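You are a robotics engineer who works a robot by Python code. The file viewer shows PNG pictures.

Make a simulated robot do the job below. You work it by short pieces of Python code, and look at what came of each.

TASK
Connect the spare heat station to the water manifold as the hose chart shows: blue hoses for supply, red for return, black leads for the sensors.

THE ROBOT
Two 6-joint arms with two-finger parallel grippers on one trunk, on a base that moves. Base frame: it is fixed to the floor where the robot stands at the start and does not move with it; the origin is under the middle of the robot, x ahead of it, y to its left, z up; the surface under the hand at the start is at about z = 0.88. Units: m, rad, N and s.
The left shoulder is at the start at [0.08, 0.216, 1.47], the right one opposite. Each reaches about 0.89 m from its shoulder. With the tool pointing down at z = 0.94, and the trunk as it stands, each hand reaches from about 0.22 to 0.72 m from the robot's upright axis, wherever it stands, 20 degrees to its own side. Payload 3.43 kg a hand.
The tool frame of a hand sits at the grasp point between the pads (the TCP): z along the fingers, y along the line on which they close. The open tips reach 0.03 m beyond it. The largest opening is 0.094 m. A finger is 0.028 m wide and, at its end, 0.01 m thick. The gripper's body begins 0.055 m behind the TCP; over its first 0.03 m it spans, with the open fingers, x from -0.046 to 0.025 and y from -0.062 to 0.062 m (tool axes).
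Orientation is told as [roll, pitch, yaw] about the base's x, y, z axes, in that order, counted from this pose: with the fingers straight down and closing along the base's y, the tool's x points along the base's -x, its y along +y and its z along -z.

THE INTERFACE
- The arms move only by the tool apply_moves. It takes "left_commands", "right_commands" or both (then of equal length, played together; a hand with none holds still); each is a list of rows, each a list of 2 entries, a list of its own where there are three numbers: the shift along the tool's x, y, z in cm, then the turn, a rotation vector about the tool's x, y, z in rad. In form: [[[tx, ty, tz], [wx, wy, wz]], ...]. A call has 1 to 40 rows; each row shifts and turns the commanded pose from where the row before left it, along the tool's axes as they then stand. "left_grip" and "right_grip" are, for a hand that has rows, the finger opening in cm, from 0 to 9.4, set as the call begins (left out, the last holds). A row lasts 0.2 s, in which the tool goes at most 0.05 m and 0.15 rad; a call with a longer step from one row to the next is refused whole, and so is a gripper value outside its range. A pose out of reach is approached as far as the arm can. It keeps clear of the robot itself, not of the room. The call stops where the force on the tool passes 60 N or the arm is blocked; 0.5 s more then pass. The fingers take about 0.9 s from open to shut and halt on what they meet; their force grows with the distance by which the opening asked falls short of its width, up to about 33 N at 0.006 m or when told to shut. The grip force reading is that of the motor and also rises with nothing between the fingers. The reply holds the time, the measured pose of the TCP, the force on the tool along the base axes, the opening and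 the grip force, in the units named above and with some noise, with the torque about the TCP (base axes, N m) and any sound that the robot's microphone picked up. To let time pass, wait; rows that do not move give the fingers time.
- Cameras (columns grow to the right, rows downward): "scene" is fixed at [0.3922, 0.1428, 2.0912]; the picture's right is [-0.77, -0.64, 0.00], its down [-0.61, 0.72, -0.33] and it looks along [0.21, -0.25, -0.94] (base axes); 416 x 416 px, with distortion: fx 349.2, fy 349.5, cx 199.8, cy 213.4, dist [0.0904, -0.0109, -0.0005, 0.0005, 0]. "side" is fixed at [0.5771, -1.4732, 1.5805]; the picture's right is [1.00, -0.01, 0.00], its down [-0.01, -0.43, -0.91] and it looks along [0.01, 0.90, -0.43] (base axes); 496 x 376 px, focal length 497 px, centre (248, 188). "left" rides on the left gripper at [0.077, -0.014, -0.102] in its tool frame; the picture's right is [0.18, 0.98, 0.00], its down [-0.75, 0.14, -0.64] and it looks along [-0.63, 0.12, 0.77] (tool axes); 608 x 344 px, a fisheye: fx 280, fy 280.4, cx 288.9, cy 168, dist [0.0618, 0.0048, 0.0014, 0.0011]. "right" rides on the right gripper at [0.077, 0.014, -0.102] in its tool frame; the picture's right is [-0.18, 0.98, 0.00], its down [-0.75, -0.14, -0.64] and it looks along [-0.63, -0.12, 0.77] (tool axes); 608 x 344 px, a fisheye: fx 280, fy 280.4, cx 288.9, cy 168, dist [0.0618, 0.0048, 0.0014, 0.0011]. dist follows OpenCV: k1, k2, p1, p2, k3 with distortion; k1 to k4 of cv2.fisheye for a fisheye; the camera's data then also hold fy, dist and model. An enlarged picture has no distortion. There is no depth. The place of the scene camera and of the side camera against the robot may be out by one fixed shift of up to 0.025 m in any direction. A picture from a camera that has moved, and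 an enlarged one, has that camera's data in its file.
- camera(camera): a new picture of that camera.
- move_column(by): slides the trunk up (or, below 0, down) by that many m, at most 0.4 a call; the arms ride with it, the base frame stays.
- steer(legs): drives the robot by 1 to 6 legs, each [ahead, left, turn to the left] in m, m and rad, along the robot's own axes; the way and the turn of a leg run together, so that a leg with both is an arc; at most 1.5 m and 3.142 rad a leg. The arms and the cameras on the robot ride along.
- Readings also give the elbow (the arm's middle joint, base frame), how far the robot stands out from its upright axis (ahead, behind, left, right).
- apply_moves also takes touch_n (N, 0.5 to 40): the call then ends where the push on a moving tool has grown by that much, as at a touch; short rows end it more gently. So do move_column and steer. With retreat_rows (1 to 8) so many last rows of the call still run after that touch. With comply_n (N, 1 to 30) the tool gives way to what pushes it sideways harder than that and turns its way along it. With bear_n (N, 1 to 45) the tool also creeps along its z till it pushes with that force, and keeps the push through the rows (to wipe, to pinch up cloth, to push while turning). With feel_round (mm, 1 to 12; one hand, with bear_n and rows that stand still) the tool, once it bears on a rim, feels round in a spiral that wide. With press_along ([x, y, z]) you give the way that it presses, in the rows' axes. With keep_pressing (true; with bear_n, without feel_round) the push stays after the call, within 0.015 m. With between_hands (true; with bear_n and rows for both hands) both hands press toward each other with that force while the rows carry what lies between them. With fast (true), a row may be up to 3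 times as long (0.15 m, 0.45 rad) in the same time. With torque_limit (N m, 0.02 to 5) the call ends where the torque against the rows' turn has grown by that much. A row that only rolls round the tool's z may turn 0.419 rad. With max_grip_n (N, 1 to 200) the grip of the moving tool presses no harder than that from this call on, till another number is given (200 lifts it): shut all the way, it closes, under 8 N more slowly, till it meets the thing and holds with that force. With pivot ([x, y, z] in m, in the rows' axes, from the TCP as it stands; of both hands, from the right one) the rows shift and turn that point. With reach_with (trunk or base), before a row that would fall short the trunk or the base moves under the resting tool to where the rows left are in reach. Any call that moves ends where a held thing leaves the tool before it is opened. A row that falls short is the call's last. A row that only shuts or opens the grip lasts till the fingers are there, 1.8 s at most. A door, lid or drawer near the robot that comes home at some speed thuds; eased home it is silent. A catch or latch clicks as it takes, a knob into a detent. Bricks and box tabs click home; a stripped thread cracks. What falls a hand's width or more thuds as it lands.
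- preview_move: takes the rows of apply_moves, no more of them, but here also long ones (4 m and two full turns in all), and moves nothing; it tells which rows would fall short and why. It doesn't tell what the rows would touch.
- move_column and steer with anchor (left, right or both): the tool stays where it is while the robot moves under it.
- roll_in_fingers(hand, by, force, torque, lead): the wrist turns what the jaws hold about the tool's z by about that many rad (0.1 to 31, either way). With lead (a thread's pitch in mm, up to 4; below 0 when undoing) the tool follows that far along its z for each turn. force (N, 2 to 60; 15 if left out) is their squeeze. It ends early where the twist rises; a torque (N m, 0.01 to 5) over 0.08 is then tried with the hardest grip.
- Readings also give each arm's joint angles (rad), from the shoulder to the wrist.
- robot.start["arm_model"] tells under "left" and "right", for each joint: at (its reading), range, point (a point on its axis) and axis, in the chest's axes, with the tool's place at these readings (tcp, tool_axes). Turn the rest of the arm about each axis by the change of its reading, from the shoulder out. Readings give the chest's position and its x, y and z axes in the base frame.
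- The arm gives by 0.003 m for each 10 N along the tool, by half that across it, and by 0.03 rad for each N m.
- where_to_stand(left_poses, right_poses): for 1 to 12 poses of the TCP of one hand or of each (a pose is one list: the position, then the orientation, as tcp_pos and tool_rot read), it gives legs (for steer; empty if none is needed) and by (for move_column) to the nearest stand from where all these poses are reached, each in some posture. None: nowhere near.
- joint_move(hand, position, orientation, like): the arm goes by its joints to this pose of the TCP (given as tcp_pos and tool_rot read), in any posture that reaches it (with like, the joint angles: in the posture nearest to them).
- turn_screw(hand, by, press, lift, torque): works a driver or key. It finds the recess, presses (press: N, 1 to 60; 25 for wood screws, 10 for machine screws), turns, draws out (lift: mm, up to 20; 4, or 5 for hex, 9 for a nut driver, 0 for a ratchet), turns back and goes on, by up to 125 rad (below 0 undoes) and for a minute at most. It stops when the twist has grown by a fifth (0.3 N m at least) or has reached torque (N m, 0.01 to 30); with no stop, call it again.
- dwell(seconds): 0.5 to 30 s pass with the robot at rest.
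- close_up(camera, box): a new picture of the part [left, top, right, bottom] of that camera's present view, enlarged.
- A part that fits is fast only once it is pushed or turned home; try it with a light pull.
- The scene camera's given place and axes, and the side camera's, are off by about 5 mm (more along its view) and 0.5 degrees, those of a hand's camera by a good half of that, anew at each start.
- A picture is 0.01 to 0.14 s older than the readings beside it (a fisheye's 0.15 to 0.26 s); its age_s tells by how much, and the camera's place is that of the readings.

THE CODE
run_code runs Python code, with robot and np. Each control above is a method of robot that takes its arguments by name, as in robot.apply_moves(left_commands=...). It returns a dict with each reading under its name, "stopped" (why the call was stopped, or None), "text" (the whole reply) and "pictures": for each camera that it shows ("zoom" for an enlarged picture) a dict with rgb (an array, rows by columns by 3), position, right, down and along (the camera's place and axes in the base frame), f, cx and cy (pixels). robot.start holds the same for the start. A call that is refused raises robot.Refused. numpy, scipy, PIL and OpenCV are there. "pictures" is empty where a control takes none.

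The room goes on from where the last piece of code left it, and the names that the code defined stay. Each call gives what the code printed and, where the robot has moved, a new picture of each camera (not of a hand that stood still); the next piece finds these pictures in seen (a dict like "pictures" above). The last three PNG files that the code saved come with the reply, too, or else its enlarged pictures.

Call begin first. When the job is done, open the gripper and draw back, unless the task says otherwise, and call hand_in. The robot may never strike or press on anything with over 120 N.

Request:
begin()

```text
The code runs in /workdir/runs/start0.
time_s: 0.0
left_tcp_pos: [0.5537, 0.1329, 0.9991]
left_tool_rot: [0.0, 0.0, 0.0]
left_force: [0.5, -0.9, -0.1]
left_moment: [-0.01, 0.01, -0.01]
left_width: 0.0939
left_gripper_force: 0.0
left_joint angles: [-0.175, 0.377, 0.0, 1.494, 0.0, -1.871, 0.175]
left_elbow: [0.2456, 0.1863, 1.1488]
right_tcp_pos: [0.4003, -0.227, 1.0001]
right_tool_rot: [0.001, 0.0, -0.001]
right_force: [0.3, 0.0, -0.4]
right_moment: [0.02, 0.01, -0.02]
right_width: 0.0938
right_gripper_force: 0.1
right_joint angles: [0.033, -0.054, 0.0, 2.056, 0.0, -2.002, -0.033]
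right_elbow: [0.0978, -0.2168, 1.1078]
trunk travel left (down, up): [-0.801, 0.039]
robot x, y, heading: [0.001, 0.0025, -0.001]
stands out: [0.601, 0.332, 0.304, 0.305]
chest position: [0.0016, 0.0005, 1.4694]
chest axes: [[1.0, 0.0, -0.0002], [0.0, 1.0, 0.0], [0.0002, 0.0, 1.0]]
at 0 s; pictures: scene, right, left, side
```

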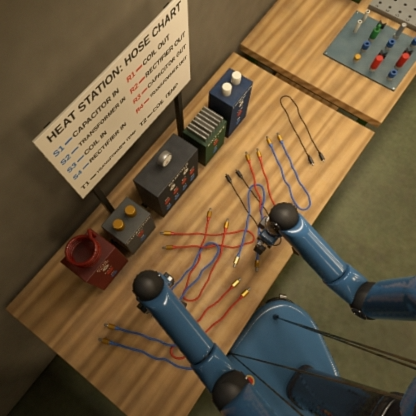

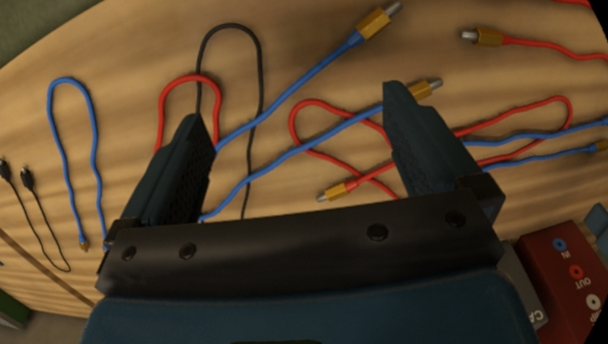

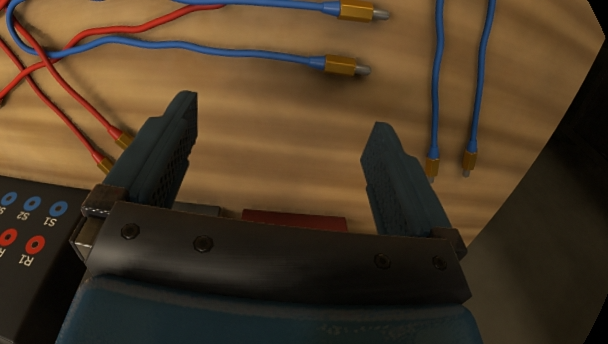

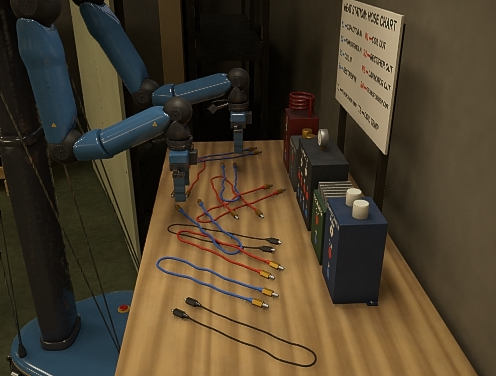

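```python
from PIL import Image
import cv2, json
def save(pic,name,scale=1):
    im=Image.fromarray(pic['rgb'])
    if scale!=1: im=im.resize((int(im.width*scale),int(im.height*scale)),Image.LANCZOS)
    im.save(name)
r=robot.close_up(camera='scene',box=[20,0,210,190]); save(r['pictures']['zoom'],'a.png',1); print(r['text'])
print({k:(v if k!='rgb' else v.shape) for k,v in r['pictures']['zoom'].items()})
r=robot.close_up(camera='scene',box=[50,130,220,300]); save(r['pictures']['zoom'],'b.png',1)
r=robot.close_up(camera='scene',box=[130,50,270,190]); save(r['pictures']['zoom'],'c.png',1)
print(robot.start.keys())
print(robot.start['arm_model'])
```

```text
2.24 times; it has an f, cx and cy of its own
{'position': array([0.3922, 0.1428, 2.0912]), 'right': array([-0.7673, -0.6412,  0.    ]), 'down': array([-0.6059,  0.725 , -0.3274]), 'along': array([ 0.21  , -0.2513, -0.9449]), 'f': 780.5, 'cx': 393.1, 'cy': 464.5, 'age_s': 0.069, 'rgb': (416, 416, 3)}
dict_keys(['stopped', 'text', 'time_s', 'left_tcp_pos', 'left_tool_rot', 'left_force', 'left_moment', 'left_width', 'left_gripper_force', 'left_joint angles', 'left_elbow', 'right_tcp_pos', 'right_tool_rot', 'right_force', 'right_moment', 'right_width', 'right_gripper_force', 'right_joint angles', 'right_elbow', 'trunk travel left (down, up)', 'robot x, y, heading', 'stands out', 'chest position', 'chest axes', 'pictures', 'arm_model'])
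{'left': {'at': [-0.17541, 0.37751, 0.0, 1.49365, 0.0, -1.87117, 0.17541], 'range': [[-1.8675, 1.8675], [-1.15192, 2.16421], [0.0, 0.0], [0.03491, 2.56563], [-2.86234, 2.86234], [-2.00713, 2.00713], [-3.00197, 3.00197]], 'point': [[0.0797, 0.2157, 0.1021], [0.0797, 0.2157, 0.0002], [0.1192, 0.2087, -0.1008], [0.2452, 0.1863, -0.323], [0.3516, 0.1675, -0.3283], [0.5547, 0.1315, -0.2643], [0.5547, 0.1315, -0.3343]], 'axis': [[-0.0002, 0.0, 1.0], [-0.1745, -0.9847, 0.0], [0.0, 0.0, 0.0], [-0.1745, -0.9847, 0.0], [-0.9405, 0.1667, -0.2961], [-0.1745, -0.9847, 0.0], [-0.0003, 0.0, 1.0]], 'slides': [False, False, False, False, False, False, False], 'tcp': [0.5547, 0.1315, -0.4693], 'tool_axes': [[-1.0, 0.0, -0.0003], [0.0, 1.0, 0.0], [0.0003, 0.0, -1.0]]}, 'right': {'at': [0.03386, -0.05393, 0.0, 2.05635, 0.0, -2.00242, -0.03386], 'range': [[-1.8675, 1.8675], [-1.15192, 2.16421], [0.0, 0.0], [0.03491, 2.56563], [-2.86234, 2.86234], [-2.00713, 2.00713], [-3.00197, 3.00197]], 'point': [[0.0797, -0.2156, 0.1021], [0.0797, -0.2156, 0.0002], [0.0739, -0.2154, -0.1083], [0.0972, -0.2162, -0.3637], [0.2049, -0.2198, -0.3547], [0.4009, -0.2265, -0.2643], [0.4009, -0.2265, -0.3343]], 'axis': [[0.0002, 0.0, -1.0], [-0.0338, -0.9994, 0.0], [0.0, 0.0, 0.0], [-0.0338, -0.9994, 0.0], [0.9076, -0.0307, 0.4186], [-0.0338, -0.9994, 0.0001], [0.0003, -0.0001, -1.0]], 'slides': [False, False, False, False, False, False, False], 'tcp': [0.401, -0.2265, -0.4693], 'tool_axes': [[-1.0, 0.0, -0.0003], [0.0, 1.0, -0.0001], [0.0003, -0.0001, -1.0]]}}
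at 0 s; pictures: a.png, b.png, c.png
```

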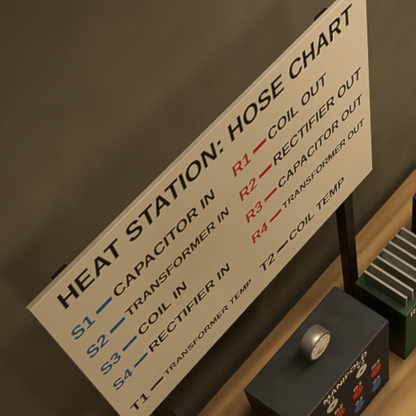

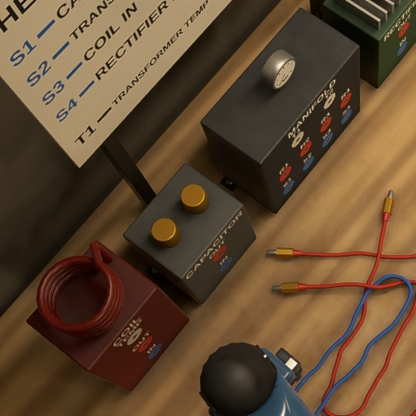

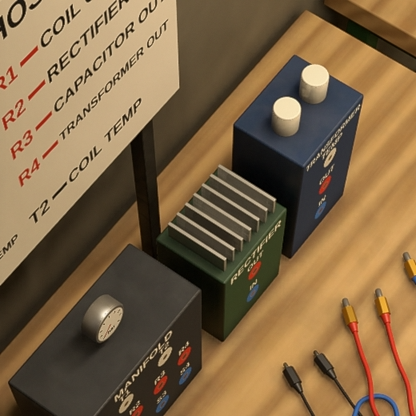

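```python
r=robot.close_up(camera='scene',box=[90,195,270,375]); save(r['pictures']['zoom'],'a.png',2)
r=robot.close_up(camera='scene',box=[190,80,350,240]); save(r['pictures']['zoom'],'b.png',2)
r=robot.close_up(camera='side',box=[130,130,400,376]); save(r['pictures']['zoom'],'c.png',2)
for c in ['scene','side','left','right']:
    print(c,{k:(v if k!='rgb' else v.shape) for k,v in robot.start['pictures'][c].items()})
```

```text
scene {'position': array([0.3922, 0.1428, 2.0912]), 'right': array([-0.7673, -0.6412,  0.    ]), 'down': array([-0.6059,  0.725 , -0.3274]), 'along': array([ 0.21  , -0.2513, -0.9449]), 'f': 349.2, 'cx': 199.8, 'cy': 213.4, 'fy': 349.5, 'dist': array([ 0.0904, -0.0109, -0.0005,  0.0005,  0.    ]), 'model': 'radial', 'age_s': 0.069, 'rgb': (416, 416, 3)}
side {'position': array([ 0.5771, -1.4732,  1.5805]), 'right': array([ 0.9999, -0.0138,  0.    ]), 'down': array([-0.0059, -0.4254, -0.905 ]), 'along': array([ 0.0125,  0.9049, -0.4254]), 'f': 497.0, 'cx': 248.0, 'cy': 188.0, 'age_s': 0.069, 'rgb': (376, 496, 3)}
left {'position': array([0.4778, 0.116 , 1.1007]), 'right': array([-1.838e-01,  9.830e-01,  5.000e-04]), 'down': array([0.7543, 0.1407, 0.6413]), 'along': array([ 0.6303,  0.1182, -0.7673]), 'f': 280.0, 'cx': 288.9, 'cy': 168.0, 'fy': 280.4, 'dist': array([0.0618, 0.0048, 0.0014, 0.0011]), 'model': 'fisheye', 'age_s': 0.221, 'rgb': (344, 608, 3)}
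right {'position': array([ 0.3255, -0.2121,  1.1013]), 'right': array([ 1.834e-01,  9.830e-01, -5.000e-04]), 'down': array([ 0.7535, -0.1403,  0.6424]), 'along': array([ 0.6314, -0.1182, -0.7664]), 'f': 280.0, 'cx': 288.9, 'cy': 168.0, 'fy': 280.4, 'dist': array([0.0618, 0.0048, 0.0014, 0.0011]), 'model': 'fisheye', 'age_s': 0.168, 'rgb': (344, 608, 3)}
at 0 s; pictures: a.png, b.png, c.png
```

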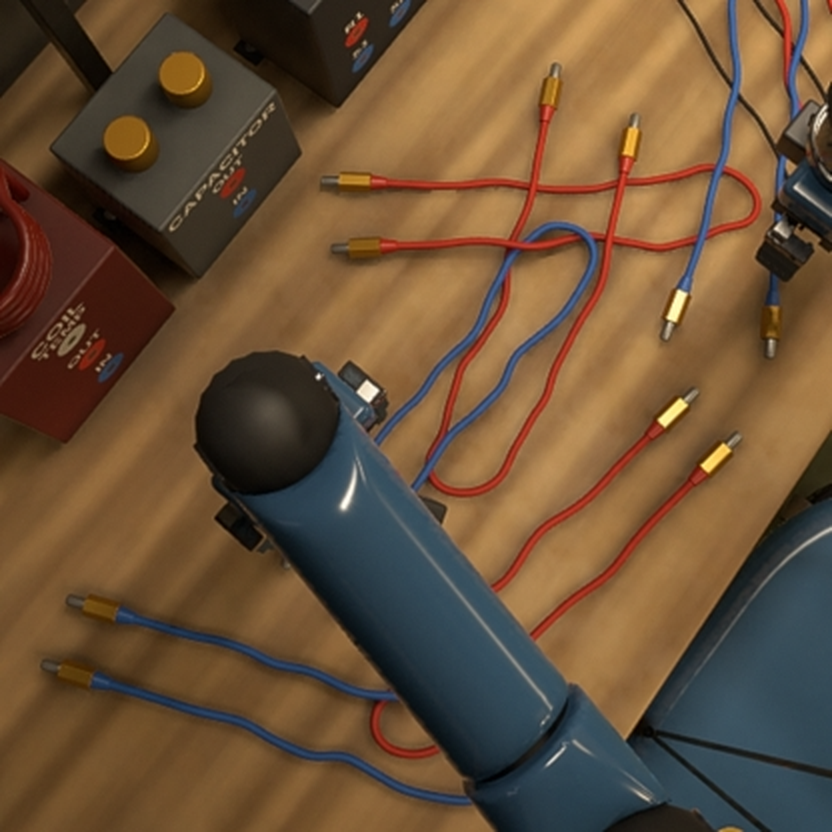

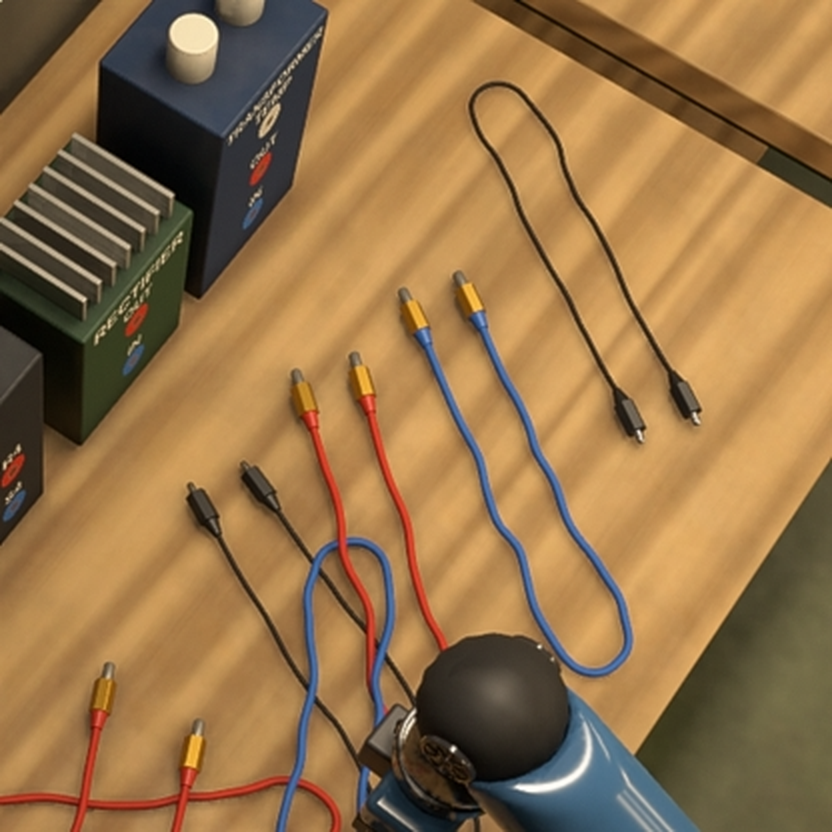

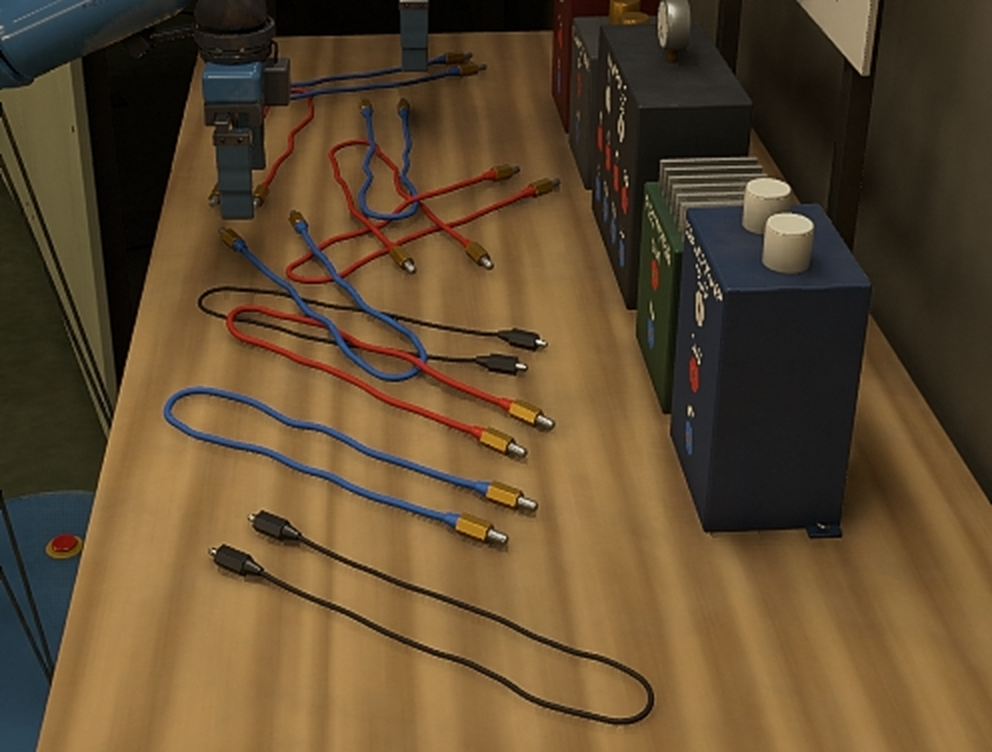

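```python
from scipy.spatial.transform import Rotation as Rot
from scipy.optimize import least_squares
R0=np.diag([-1.,1,-1])
def R_of(rpy): return Rot.from_euler('xyz',rpy).as_matrix()@R0
def rpy_of(R): return Rot.from_matrix(R@R0.T).as_euler('xyz')
def camR(p):
    M=np.array([p['right'],p['down'],p['along']],float).T
    U,_,Vt=np.linalg.svd(M); return U@Vt
def Kof(p): return np.array([[p['f'],0,p['cx']],[0,p.get('fy',p['f']),p['cy']],[0,0,1.]])
def undist(p,uv):
    uv=np.array(uv,float).reshape(-1,1,2)
    m=p.get('model')
    if m=='fisheye': x=cv2.fisheye.undistortPoints(uv,Kof(p),np.array(p['dist'],float))
    elif m=='radial': x=cv2.undistortPoints(uv,Kof(p),np.array(p['dist'],float))
    else: x=cv2.undistortPoints(uv,Kof(p),None)
    return x.reshape(-1,2)
def ray(p,u,v):
    x=undist(p,[[u,v]])[0]; d=camR(p)@np.array([x[0],x[1],1.]); return d/np.linalg.norm(d)
def proj(p,P):
    P=np.array(P,float).reshape(-1,3); X=(P-np.array(p['position']))@camR(p)
    m=p.get('model')
    if m=='fisheye':
        r=np.hypot(X[:,0],X[:,1])+1e-12; th=np.arctan2(r,X[:,2]); k=p['dist']
        td=th*(1+k[0]*th**2+k[1]*th**4+k[2]*th**6+k[3]*th**8)
        return np.c_[p['cx']+p['f']*td*X[:,0]/r,p['cy']+p['fy']*td*X[:,1]/r]
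    uv,_=cv2.projectPoints(X.reshape(-1,1,3),np.zeros(3),np.zeros(3),Kof(p),np.array(p['dist'],float) if m=='radial' else None)
    return uv.reshape(-1,2)
def onplane(p,u,v,axis=2,val=0.888):
    d=ray(p,u,v); o=np.array(p['position']); t=(val-o[axis])/d[axis]; return o+t*d
def tri(obs):
    A=np.zeros((3,3)); b=np.zeros(3)
    for p,u,v in obs:
        d=ray(p,u,v); M=np.eye(3)-np.outer(d,d); A+=M; b+=M@np.array(p['position'])
    X=np.linalg.solve(A,b)
    return X,[float(np.linalg.norm(np.cross(X-np.array(p['position']),ray(p,u,v)))) for p,u,v in obs]
def ortho(p,x0,x1,y0,y1,z=0.885,res=0.001,grid=0.1):
    # top view: up = +x, left = +y
    xs=np.arange(x1,x0,-res); ys=np.arange(y1,y0,-res)
    Y,X=np.meshgrid(ys,xs); P=np.c_[X.ravel(),Y.ravel(),np.full(X.size,z)]
    uv=proj(p,P).astype(np.float32).reshape(X.shape+(2,))
    im=cv2.remap(p['rgb'],uv[...,0],uv[...,1],cv2.INTER_CUBIC)
    return im
def gridon(im,x1,y1,res,grid=0.1):
    im=im.copy(); H,W=im.shape[:2]
    for x in np.arange(-1,2,grid):
        r=int(round((x1-x)/res))
        if 0<=r<H:
            im[r,::4]=255; cv2.putText(im,'%.2f'%x,(2,r-2),0,0.4,(255,255,255),1)
    for y in np.arange(-2,2,grid):
        c=int(round((y1-y)/res))
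        if 0<=c<W:
            im[::4,c]=255; cv2.putText(im,'%.2f'%y,(c+2,12),0,0.4,(255,255,255),1)
    return im
np.set_printoptions(precision=4,suppress=True,linewidth=150)
def sceneortho(name='a.png',x0=0.2,x1=0.95,y0=-0.85,y1=0.65,res=0.001,z=0.885):
    acc=None
    for box in ([0,150,180,330],[60,236,240,416],[100,130,280,310],[170,130,350,310],[170,40,350,220],[80,60,260,240]):
        p=robot.close_up(camera='scene',box=box)['pictures']['zoom']
        im=ortho(p,x0,x1,y0,y1,z,res)
        q=dict(p); q['rgb']=np.full_like(p['rgb'],255); q['rgb'][:3]=0;q['rgb'][-3:]=0;q['rgb'][:,:3]=0;q['rgb'][:,-3:]=0
        m=ortho(q,x0,x1,y0,y1,z,res)[...,:1]>250
        if acc is None: acc=np.zeros(im.shape); cnt=np.zeros(m.shape)
        acc+=im*m; cnt+=m
    im=(acc/np.maximum(cnt,1)).astype(np.uint8)
    Image.fromarray(gridon(im,x1,y1,res)).save(name); return im
im=sceneortho()
```

```text
at 0 s; pictures: a.png
```

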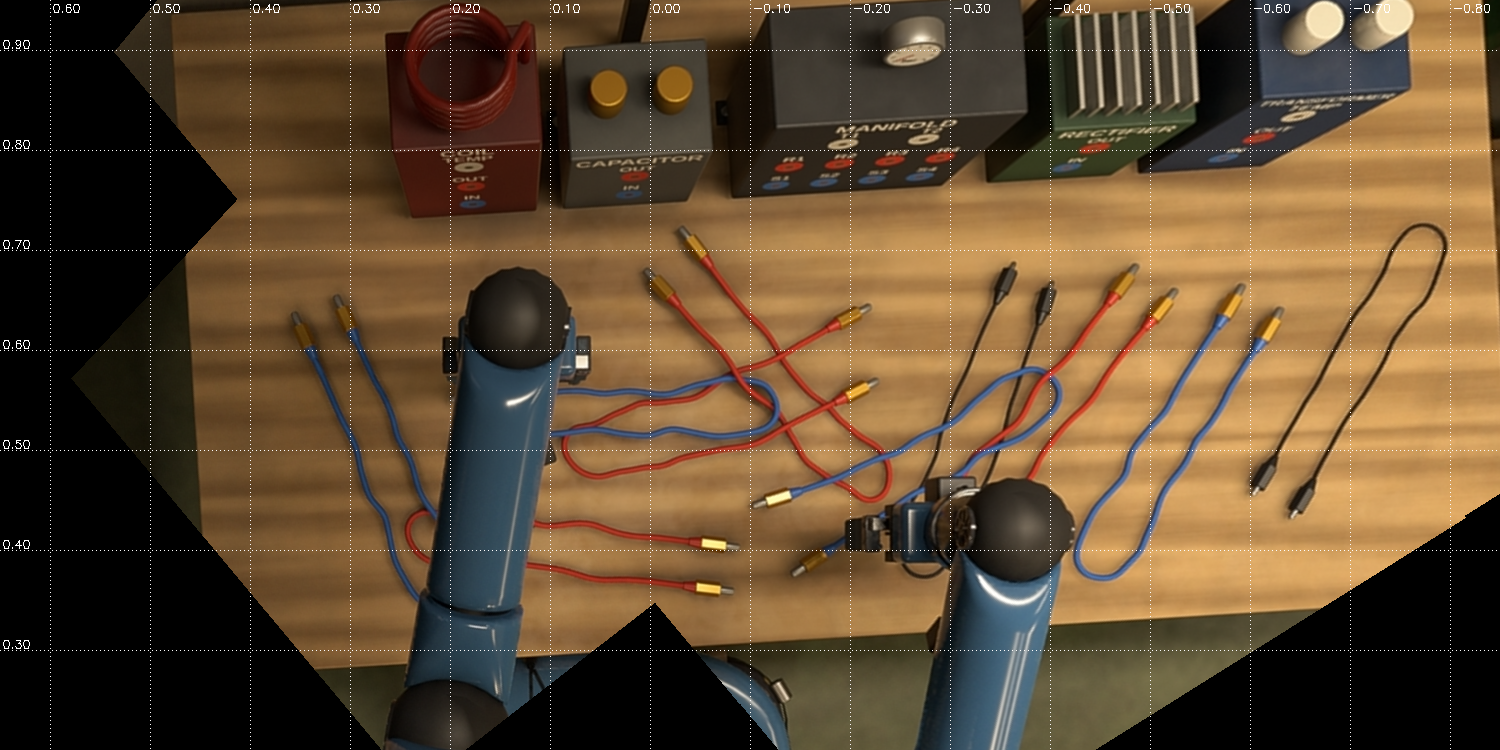

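```python
S=dict(robot.start)
def upd(r):
    global S
    for k,v in r.items():
        if k not in ('pictures',): S[k]=v
    return r
def pose(h): return np.array(S[h+'_tcp_pos'],float),R_of(S[h+'_tool_rot'])
def Rty(tilt,yaw):  # tilt forward (deg), yaw (deg)
    return R_of([0,-np.radians(tilt),np.radians(yaw)])
def rows_to(p0,Ra,p1,Rb,step=0.045,astep=0.14,n=None):
    rv=Rot.from_matrix(Ra.T@Rb).as_rotvec()
    if n is None: n=max(1,int(np.ceil(max(np.linalg.norm(p1-p0)/step,np.linalg.norm(rv)/astep))))
    rows=[]; Rc=Ra
    for i in range(n):
        rows.append([list(map(float,100*Rc.T@(p1-p0)/n)),list(map(float,rv/n))]); Rc=Rc@Rot.from_rotvec(rv/n).as_matrix()
    return rows
def path_rows(h,wps,step=0.045,astep=0.14):
    p,R=pose(h); rows=[]
    for (q,Q) in wps:
        q=p if q is None else np.array(q,float); Q=R if Q is None else Q
        rows+=rows_to(p,R,q,Q,step,astep); p,R=q,Q
    return rows,p,R
def brief(h):
    return '%s pos %s rpy(deg) %s F %s w %.4f gf %.1f'%(h,np.array(S[h+'_tcp_pos']),np.degrees(S[h+'_tool_rot']).round(1),S[h+'_force'],S[h+'_width'],S[h+'_gripper_force'])
def preview(h,wps,**kw):
    rows,_,_=path_rows(h,wps,**kw)
    if len(rows)>40: rows,_,_=path_rows(h,wps,step=0.1,astep=0.3)
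    r=robot.preview_move(**{h+'_commands':rows}); return r
print(Rty(30,0))
r=preview('right',[((0.62,-0.25,1.10),Rty(30,3.6))]); print(r)
r=preview('left',[((0.60,0.12,1.10),Rty(30,3.6))]); print(r['text'])
```

```text
[[-0.866  0.     0.5  ]
 [ 0.     1.     0.   ]
 [-0.5    0.    -0.866]]
{'stopped': None, 'text': 'every row is in reach', 'every row is in reach': '', 'pictures': {}}
every row is in reach
at 0 s; pictures: scene, side
```

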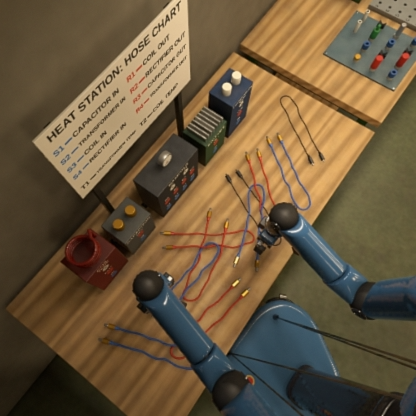

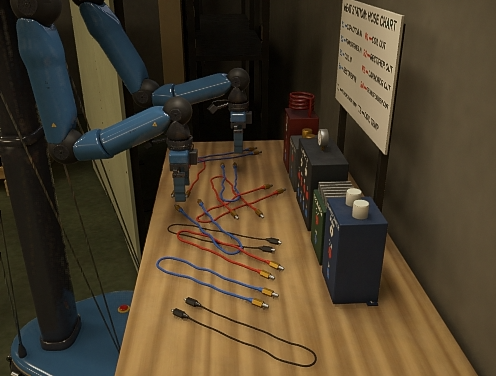

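```python
def go(h,wps,grip=None,step=0.045,astep=0.14,tail=0,quiet=False,**kw):
    rows,p,R=path_rows(h,wps,step,astep)
    rows+=[[[0,0,0],[0,0,0]]]*tail
    first=True
    while rows:
        a={h+'_commands':rows[:40]}; rows=rows[40:]
        if grip is not None and first: a[h+'_grip']=grip
        first=False
        r=upd(robot.apply_moves(**a,**kw))
        if r['stopped']: print('STOPPED',r['stopped']); break
    q,Q=pose(h)
    if not quiet: print(brief(h),'| err mm',((q-p)*1000).round(1),'rad %.3f'%np.linalg.norm(Rot.from_matrix(Q@R.T).as_rotvec()))
    return r
r=go('right',[((0.62,-0.22,1.10),Rty(30,3.6))]); print(r['text']); print(r['pictures'].keys())
r=go('left',[((0.60,0.12,1.10),Rty(30,3.6))]); print(r['text'])
```

```text
right pos [ 0.6203 -0.2191  1.1012] rpy(deg) [ -0.3 -29.9   4.1] F [-0.2, 0.7, 0.5] w 0.0938 gf 0.0 | err mm [0.3 0.9 1.2] rad 0.007
time_s: 1.9
left_tcp_pos: [0.5536, 0.1328, 0.9989]
left_tool_rot: [0.0, 0.0, 0.0]
left_force: [-0.8, -0.6, 0.6]
left_moment: [-0.02, -0.01, 0.0]
left_width: 0.0939
left_gripper_force: 0.1
left_joint angles: [-0.175, 0.379, 0.0, 1.492, 0.0, -1.869, 0.175]
left_elbow: [0.2442, 0.1864, 1.1453]
right_tcp_pos: [0.6203, -0.2191, 1.1012]
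right_tool_rot: [-0.005, -0.522, 0.071]
right_force: [-0.2, 0.7, 0.5]
right_moment: [0.01, 0.02, -0.07]
right_width: 0.0938
right_gripper_force: 0.0
right_joint angles: [0.021, 0.328, 0.0, 1.812, 0.04, -1.62, -0.077]
right_elbow: [0.2325, -0.2206, 1.1379]
right joints allow a turn about the tool's z of: [2.967, -2.793]
trunk travel left (down, up): [-0.801, 0.039]
robot x, y, heading: [0.001, 0.0025, -0.001]
stands out: [0.651, 0.332, 0.304, 0.305]
chest position: [0.0012, 0.0005, 1.4694]
chest axes: [[1.0, 0.0, 0.0001], [0.0, 1.0, 0.0], [-0.0001, 0.0, 1.0]]
dict_keys([])
left pos [0.6008 0.1183 1.1027] rpy(deg) [  0.2 -30.1   3.6] F [-0.3, -0.1, -0.5] w 0.0939 gf 0.1 | err mm [ 0.8 -1.7  2.7] rad 0.003
time_s: 3.1
left_tcp_pos: [0.6008, 0.1183, 1.1027]
left_tool_rot: [0.003, -0.525, 0.063]
left_force: [-0.3, -0.1, -0.5]
left_moment: [-0.04, 0.0, 0.03]
left_width: 0.0939
left_gripper_force: 0.1
left_joint angles: [-0.244, 0.309, 0.0, 1.845, -0.155, -1.648, 0.255]
left_elbow: [0.2197, 0.1809, 1.1365]
right_tcp_pos: [0.6208, -0.2193, 1.1007]
right_tool_rot: [-0.003, -0.522, 0.068]
right_force: [0.0, 0.2, 0.1]
right_moment: [0.01, -0.03, 0.02]
right_width: 0.0938
right_gripper_force: 0.1
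right_joint angles: [0.021, 0.328, 0.0, 1.812, 0.04, -1.618, -0.077]
right_elbow: [0.2325, -0.2206, 1.1379]
left joints allow a turn about the tool's z of: [3.142, -2.618]
trunk travel left (down, up): [-0.801, 0.039]
robot x, y, heading: [0.001, 0.0025, -0.001]
stands out: [0.652, 0.332, 0.304, 0.305]
chest position: [0.0015, 0.0002, 1.4694]
chest axes: [[1.0, 0.0, -0.0001], [0.0, 1.0, 0.0002], [0.0001, -0.0002, 1.0]]
at 3 s; pictures: scene, right, left, side
```

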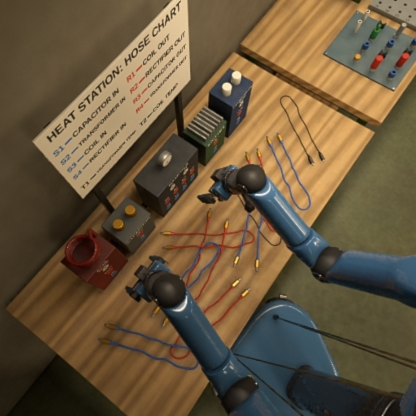

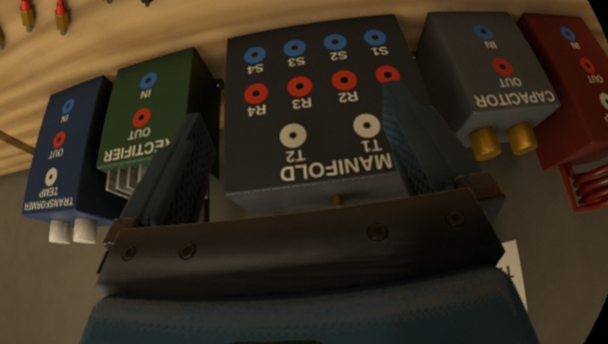

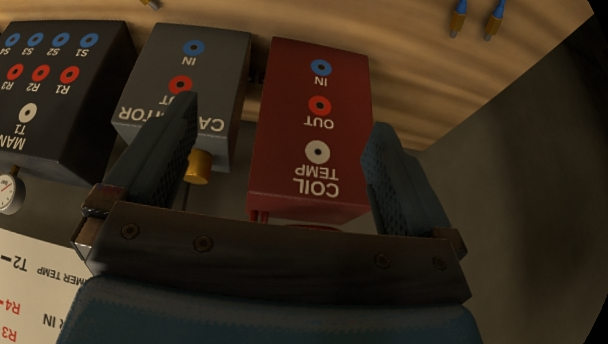

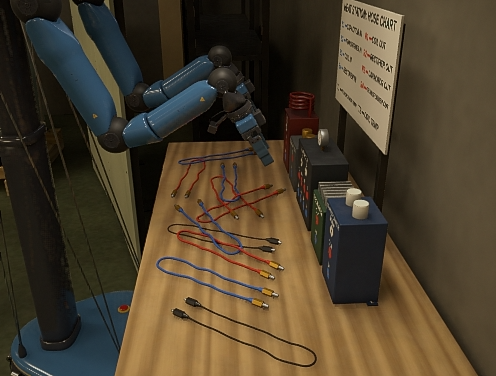

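```python
def zoom(c,box):
    return robot.close_up(camera=c,box=[int(round(b)) for b in box])['pictures']['zoom']
def cam(c):
    r=robot.camera(camera=c); return r['pictures'][c]
z=zoom('right',[220,10,420,190]); print({k:(v if k!='rgb' else v.shape) for k,v in z.items()})
Image.fromarray(z['rgb'][::-1,::-1]).resize((z['rgb'].shape[1]*2,z['rgb'].shape[0]*2),Image.LANCZOS).save('a.png')
z=zoom('scene',[30,0,200,200]); 
# rectify chart
im=sceneortho('c.png')
p=zoom('side',[330,0,410,160]); save(p,'b.png',2)
```

```text
{'position': array([ 0.5028, -0.2125,  1.1484]), 'right': array([0.0933, 0.9918, 0.0878]), 'down': array([ 0.3424, -0.1147,  0.9326]), 'along': array([ 0.9349, -0.057 , -0.3502]), 'f': 738.8, 'cx': 202.5, 'cy': 516.9, 'age_s': 0.183, 'rgb': (608, 608, 3)}
at 3 s; pictures: a.png, c.png, b.png
```

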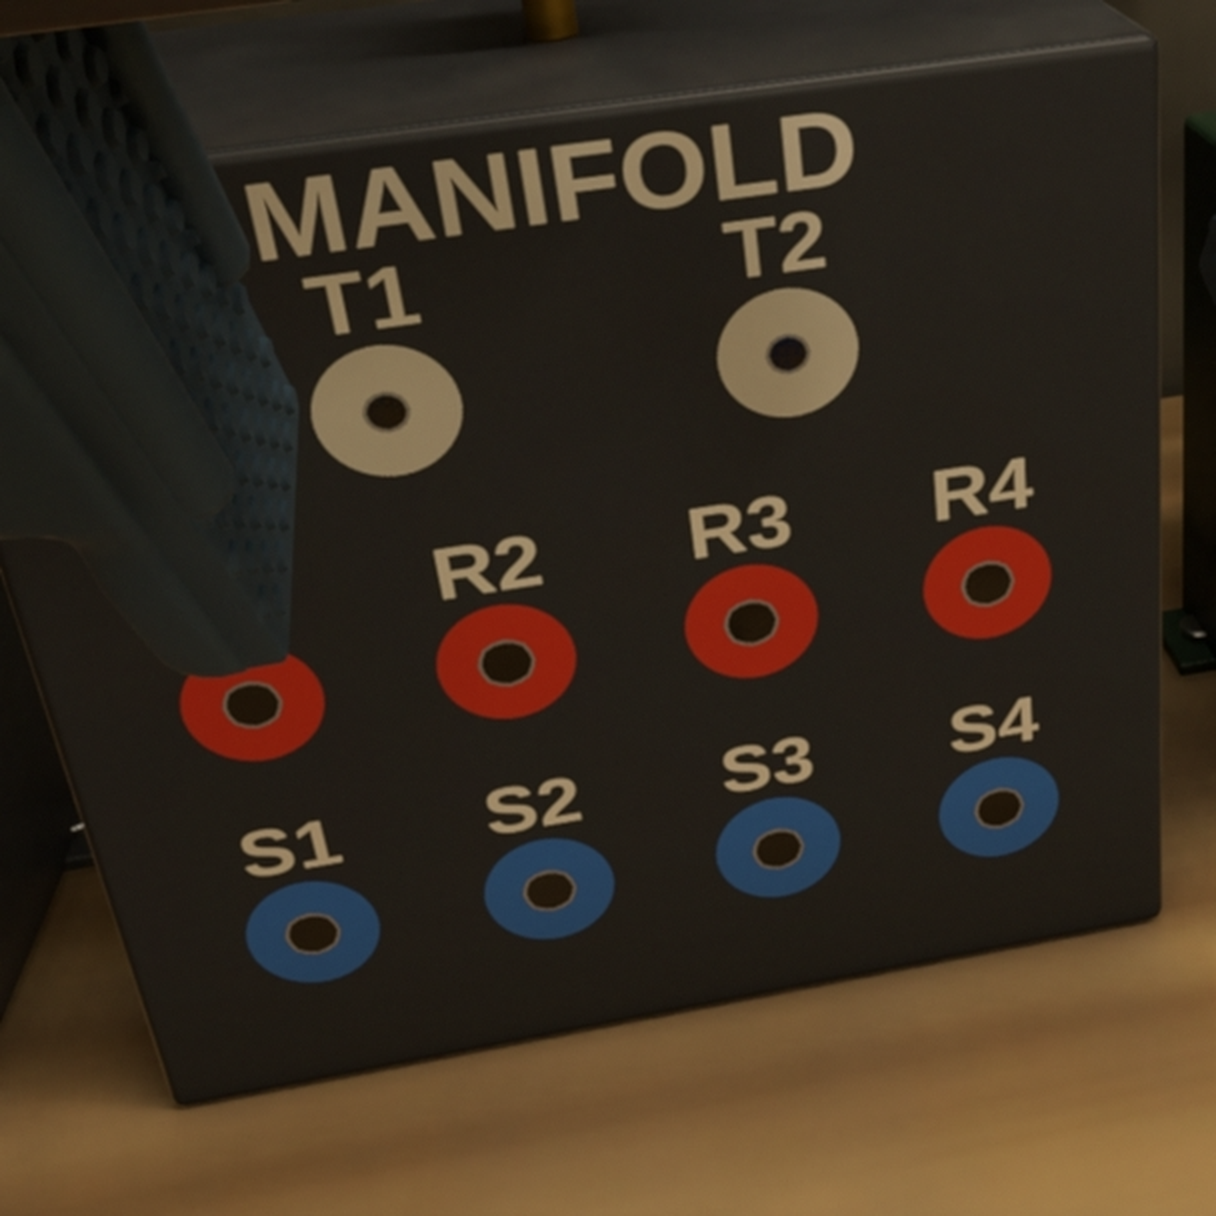

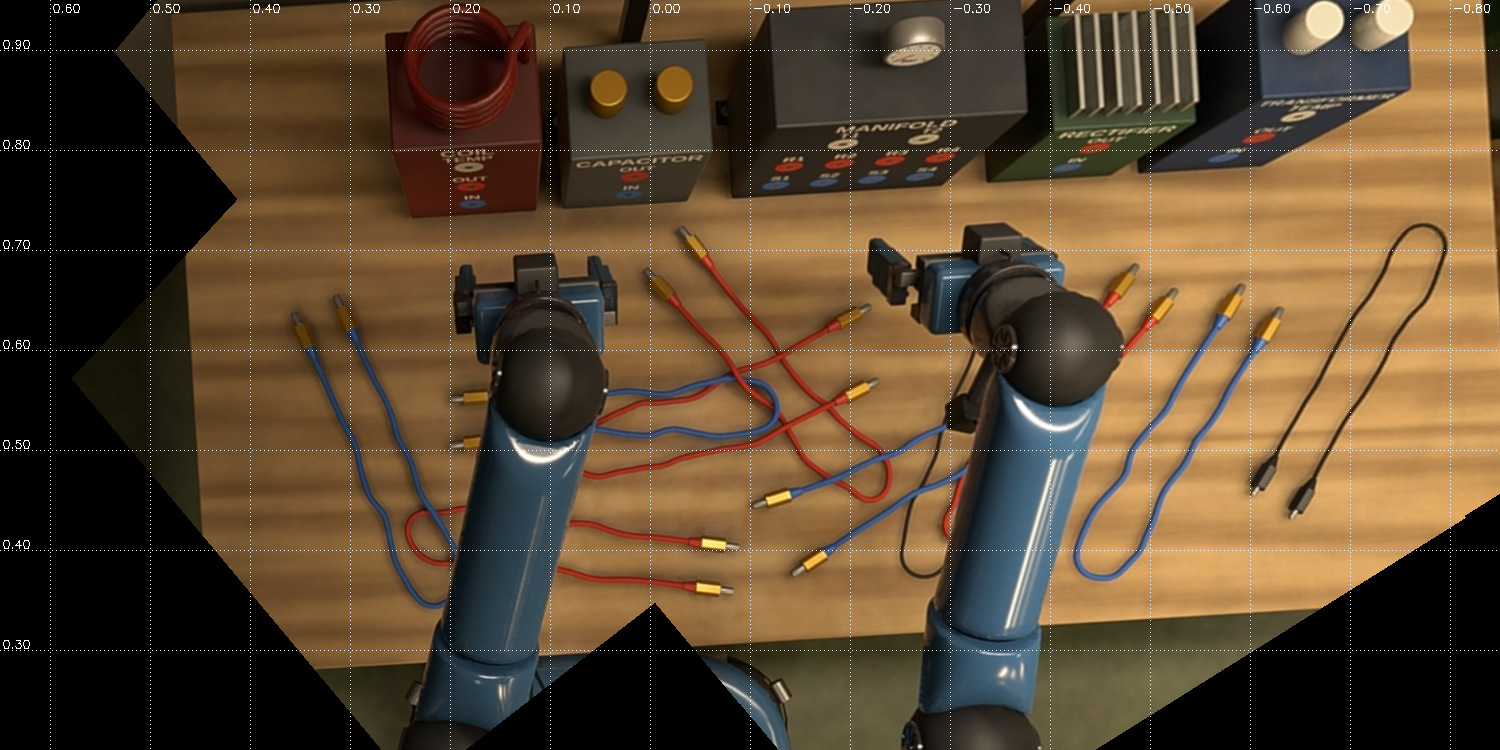

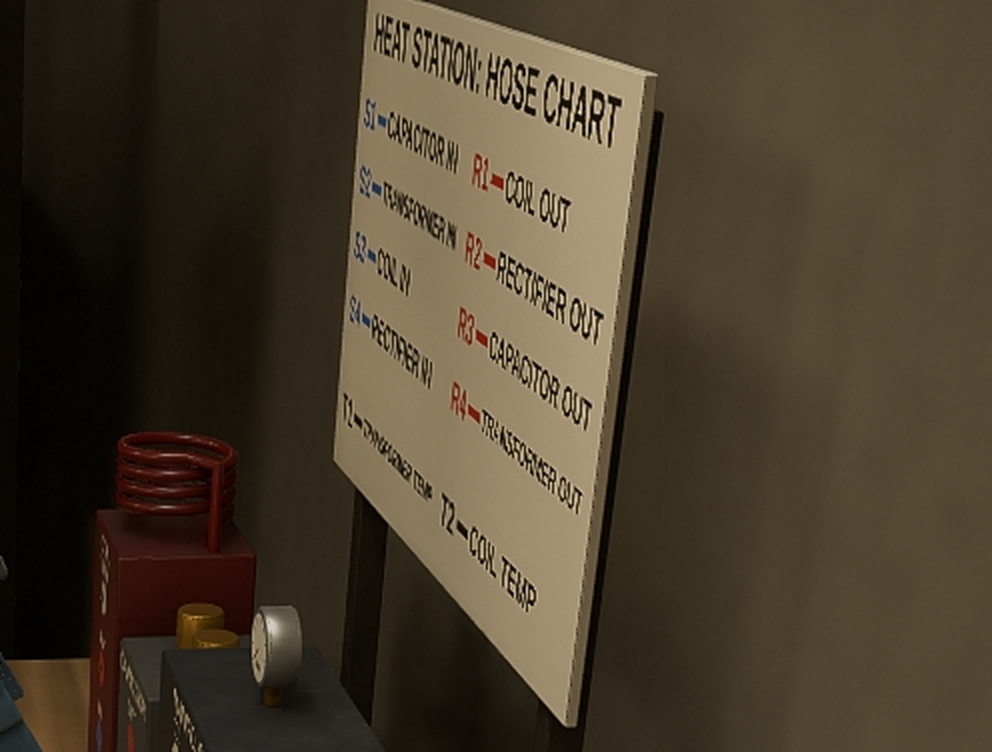

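```python
pr=cam('right'); pl=cam('left')
oR=dict(S1=(375,38),S2=(335,43),S3=(294,48),S4=(255,55),R1=(387,75),R2=(344,80),R3=(300,86),R4=(256,93),T1=(367,125),T2=(292,135),capI=(483,32),capO=(501,68),coiI=(568,34),coiO=(586,65),recI=(148,80),recO=(141,117),traI=(68,106),traO=(59,139),traT=(51,176))
oL=dict(S1=(89,40),S2=(61,40),S3=(35,40),S4=(12,40),R1=(69,74),R2=(41,73),R3=(15,73),T1=(28,113),capI=(193,48),capO=(181,84),coiI=(321,67),coiO=(319,106),coiT=(317,152))
SK={}
for k in oR:
    if k in oL:
        X,e=tri([(pr,*oR[k]),(pl,*oL[k])]); SK[k]=X; print(k,X,np.array(e))
P=np.array(list(SK.values())); a=np.polyfit(P[:,1],P[:,0],1); print(a,np.degrees(np.arctan(-a[0])))
def onface(p,u,v):
    d=ray(p,u,v); o=np.array(p['position']); t=(a[1]+a[0]*o[1]-o[0])/(d[0]-a[0]*d[1]); return o+t*d
for k in oR:
    if k not in SK: SK[k]=onface(pr,*oR[k]); print(k,SK[k])
SK['coiT']=onface(pl,*oL['coiT']); print(SK['coiT'])
```

```text
S1 [ 0.7351 -0.1163  0.928 ] [0.0085 0.0085]
S2 [ 0.7391 -0.1616  0.9276] [0.0088 0.0088]
S3 [ 0.7412 -0.2076  0.9274] [0.0095 0.0095]
S4 [ 0.743  -0.252   0.9279] [0.0093 0.0093]
R1 [ 0.7344 -0.117   0.9815] [0.0079 0.0079]
R2 [ 0.7384 -0.1617  0.9809] [0.0084 0.0084]
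R3 [ 0.7409 -0.2068  0.9817] [0.0092 0.0092]
T1 [ 0.7372 -0.1495  1.0351] [0.0077 0.0077]
capI [0.7257 0.021  0.9301] [0.0086 0.0086]
capO [0.7274 0.0219 0.9819] [0.0068 0.0068]
coiI [0.7154 0.1668 0.9316] [0.0077 0.0077]
coiO [0.7166 0.1667 0.9837] [0.008 0.008]
[-0.066   0.7274] 3.773485045912444
R4 [ 0.7442 -0.2546  0.9692]
T2 [ 0.742  -0.2212  1.0257]
recI [ 0.7537 -0.3994  0.911 ]
recO [ 0.7538 -0.3998  0.9674]
traI [ 0.764  -0.5544  0.9096]
traO [ 0.764  -0.5548  0.9657]
traT [ 0.764  -0.5548  1.0221]
[0.7164 0.1662 1.0448]
at 3 s; pictures: none, as the robot has not moved
```

```python
for i in range(4):
    r=robot.camera(camera='right'); p=r['pictures']['right']; print(p['position'],p['along'],p['right'],[k for k in r if k!='pictures'])
for i in range(3):
    r=upd(robot.dwell(seconds=0.5)); print(brief('right'),S['right_tool_rot'],S['right_joint angles'],S['robot x, y, heading'])
YAW=np.radians(3.7)
def faxes(yaw=None):
    yaw=YAW if yaw is None else yaw
    return np.array([np.cos(yaw),np.sin(yaw),0]),np.array([-np.sin(yaw),np.cos(yaw),0]),np.array([0,0,1.])
def facepatch(p,C,half=0.03,res=0.0002):
    n,t,u=faxes(); s=np.arange(-half,half+1e-9,res)
    A,B=np.meshgrid(-s,-s)  # columns: to the right = -t ; rows: down
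    P=C+A[...,None]*t+B[...,None]*u
    uv=proj(p,P.reshape(-1,3)).astype(np.float32).reshape(A.shape+(2,))
    return cv2.remap(p['rgb'],uv[...,0],uv[...,1],cv2.INTER_CUBIC),P
def kind(k): return 'b' if (k[0]=='S' or k[-1]=='I') else 'r' if (k[0]=='R' or k[-1]=='O') else 'w'
def score(im,kd):
    f=im.astype(float)+4; r,g,b=f[...,0],f[...,1],f[...,2]
    if kd=='b': return b-0.8*r
    if kd=='r': return r-1.2*g
    return g
def detect(p,k,C,half=0.03,res=0.0002,dbg=None):
    im,P=facepatch(p,C,half,res); sc=cv2.GaussianBlur(score(im,kind(k)).astype(np.float32),(0,0),1.5)
    N=sc.shape[0]; rr=0.0127/res; hr=0.0045/res if kind(k)!='w' else 0.0035/res
    m=int(rr*1.25); yy,xx=np.mgrid[-m:m+1,-m:m+1]; d=np.hypot(xx,yy)
    T=((d<rr)&(d>hr)).astype(np.float32)
    cc=cv2.matchTemplate(sc,T,cv2.TM_CCOEFF_NORMED); _,mx,_,loc=cv2.minMaxLoc(cc)
    c=np.array([loc[0]+m,loc[1]+m],float)
    for it in range(2):
        ang=np.linspace(0,2*np.pi,90,endpoint=False); rs=np.arange(rr*0.72,rr*1.28,0.25)
        mxx=(c[0]+np.cos(ang)[:,None]*rs).astype(np.float32); myy=(c[1]+np.sin(ang)[:,None]*rs).astype(np.float32)
        pr_=cv2.remap(sc,mxx,myy,cv2.INTER_LINEAR); gr=-np.diff(cv2.GaussianBlur(pr_,(0,0),sigmaX=4,sigmaY=0.5),axis=1)
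        rad=rs[gr.argmax(1)]+0.125
        pts=c+np.c_[np.cos(ang),np.sin(ang)]*rad[:,None]
        f=lambda q:np.hypot(*(pts-q[:2]).T)-q[2]-q[3]*np.cos(2*ang)-q[4]*np.sin(2*ang)
        s=least_squares(f,[*c,rr,0,0],loss='cauchy',f_scale=0.7); c=s.x[:2]
    inl=np.mean(np.abs(s.fun)<0.00035/res)
    n,t,u=faxes(); X=C-(c[0]*res-half)*t-(c[1]*res-half)*u
    if dbg is not None:
        im=im.copy(); cv2.circle(im,(int(c[0]*16),int(c[1]*16)),int(s.x[2]*16),(0,255,0),1,cv2.LINE_AA,4); cv2.putText(im,'%s %.2f %.2f'%(k,mx,inl),(3,15),0,0.5,(255,255,0),1); dbg.append(im)
    return dict(X=X,uv=proj(p,X)[0],cc=mx,inl=inl,r=s.x[2]*res)
def montage(ims,name,cols=5):
    h=max(i.shape[0] for i in ims); w=max(i.shape[1] for i in ims); rows=(len(ims)+cols-1)//cols
    M=np.zeros((rows*h,min(cols,len(ims))*w,3),np.uint8)
    for j,i in enumerate(ims): M[j//cols*h:j//cols*h+i.shape[0],j%cols*w:j%cols*w+i.shape[1]]=i
    Image.fromarray(M).save(name)
SKh={'right':{k:onface(pr,*oR[k]) for k in oR},'left':{k:onface(pl,*oL[k]) for k in oL}}
dbg=[]
for k,C in SKh['right'].items():
    d=detect(pr,k,C,dbg=dbg); print(k,d['X'],d['uv'],'%.2f %.2f %.4f'%(d['cc'],d['inl'],d['r']))
montage(dbg,'a.png')
```

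```text
[ 0.5028 -0.2125  1.1484] [ 0.9349 -0.057  -0.3502] [0.0933 0.9918 0.0878] ['stopped', 'text', 'taken']
[ 0.5028 -0.2125  1.1484] [ 0.9349 -0.057  -0.3502] [0.0933 0.9918 0.0878] ['stopped', 'text', 'taken']
[ 0.5028 -0.2125  1.1484] [ 0.9349 -0.057  -0.3502] [0.0933 0.9918 0.0878] ['stopped', 'text', 'taken']
[ 0.5028 -0.2125  1.1484] [ 0.9349 -0.057  -0.3502] [0.0933 0.9918 0.0878] ['stopped', 'text', 'taken']
right pos [ 0.6212 -0.2186  1.1003] rpy(deg) [ -0.4 -29.9   4.1] F [0.8, -0.1, -0.3] w 0.0938 gf 0.1 [-0.007, -0.521, 0.071] [0.021, 0.328, 0.0, 1.812, 0.04, -1.618, -0.077] [0.001, 0.0025, -0.001]
right pos [ 0.6211 -0.2185  1.1004] rpy(deg) [ -0.4 -29.9   4.1] F [-1.4, 0.1, 0.0] w 0.0938 gf 0.0 [-0.007, -0.521, 0.071] [0.021, 0.328, 0.0, 1.812, 0.04, -1.618, -0.077] [0.001, 0.0025, -0.001]
right pos [ 0.6211 -0.2186  1.1004] rpy(deg) [ -0.4 -29.9   4.1] F [-0.1, 0.4, -0.1] w 0.0938 gf 0.0 [-0.007, -0.521, 0.071] [0.021, 0.328, 0.0, 1.812, 0.04, -1.618, -0.077] [0.001, 0.0025, -0.001]
S1 [ 0.735  -0.1146  0.9144] [374.6377  36.9264] 0.91 0.73 0.0130
S2 [ 0.738  -0.1615  0.9142] [334.5668  41.6954] 0.91 0.77 0.0131
S3 [ 0.7411 -0.2083  0.9133] [293.963   47.3908] 0.91 0.73 0.0132
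S4 [ 0.7442 -0.255   0.9126] [254.3771  54.3975] 0.90 0.79 0.0132
R1 [ 0.735  -0.1151  0.9703] [387.1231  74.2824] 0.83 0.63 0.0127
R2 [ 0.738  -0.1615  0.9702] [343.7249  79.6502] 0.91 0.84 0.0130
R3 [ 0.7411 -0.2083  0.9695] [299.1576  85.7745] 0.91 0.82 0.0129
R4 [ 0.7442 -0.2552  0.9689] [255.4889  92.8631] 0.91 0.83 0.0129
T1 [ 0.7373 -0.1497  1.0263] [366.3464 124.9497] 0.95 1.00 0.0130
T2 [ 0.7419 -0.2207  1.0257] [292.4956 134.9308] 0.95 1.00 0.0130
capI [0.7256 0.0267 0.9166] [482.7909  31.3636] 0.90 0.62 0.0128
capO [0.7257 0.0262 0.9722] [501.7842  66.3498] 0.90 0.64 0.0126
coiI [0.7158 0.1756 0.9188] [567.3289  33.3685] 0.84 0.49 0.0128
coiO [0.7158 0.1752 0.9739] [587.0723  64.942 ] 0.86 0.49 0.0130
recI [ 0.7538 -0.3999  0.9108] [147.703   79.9419] 0.89 0.59 0.0131
recO [ 0.7538 -0.3999  0.9674] [140.9583 116.9697] 0.89 0.63 0.0129
traI [ 0.7641 -0.5559  0.9083] [ 67.5723 105.553 ] 0.82 0.49 0.0135
traO [ 0.764  -0.5556  0.9654] [ 58.7069 138.9549] 0.84 0.41 0.0133
traT [ 0.764  -0.5558  1.0225] [ 50.5541 176.3023] 0.91 0.66 0.0134
at 5 s; pictures: scene, side, a.png
```

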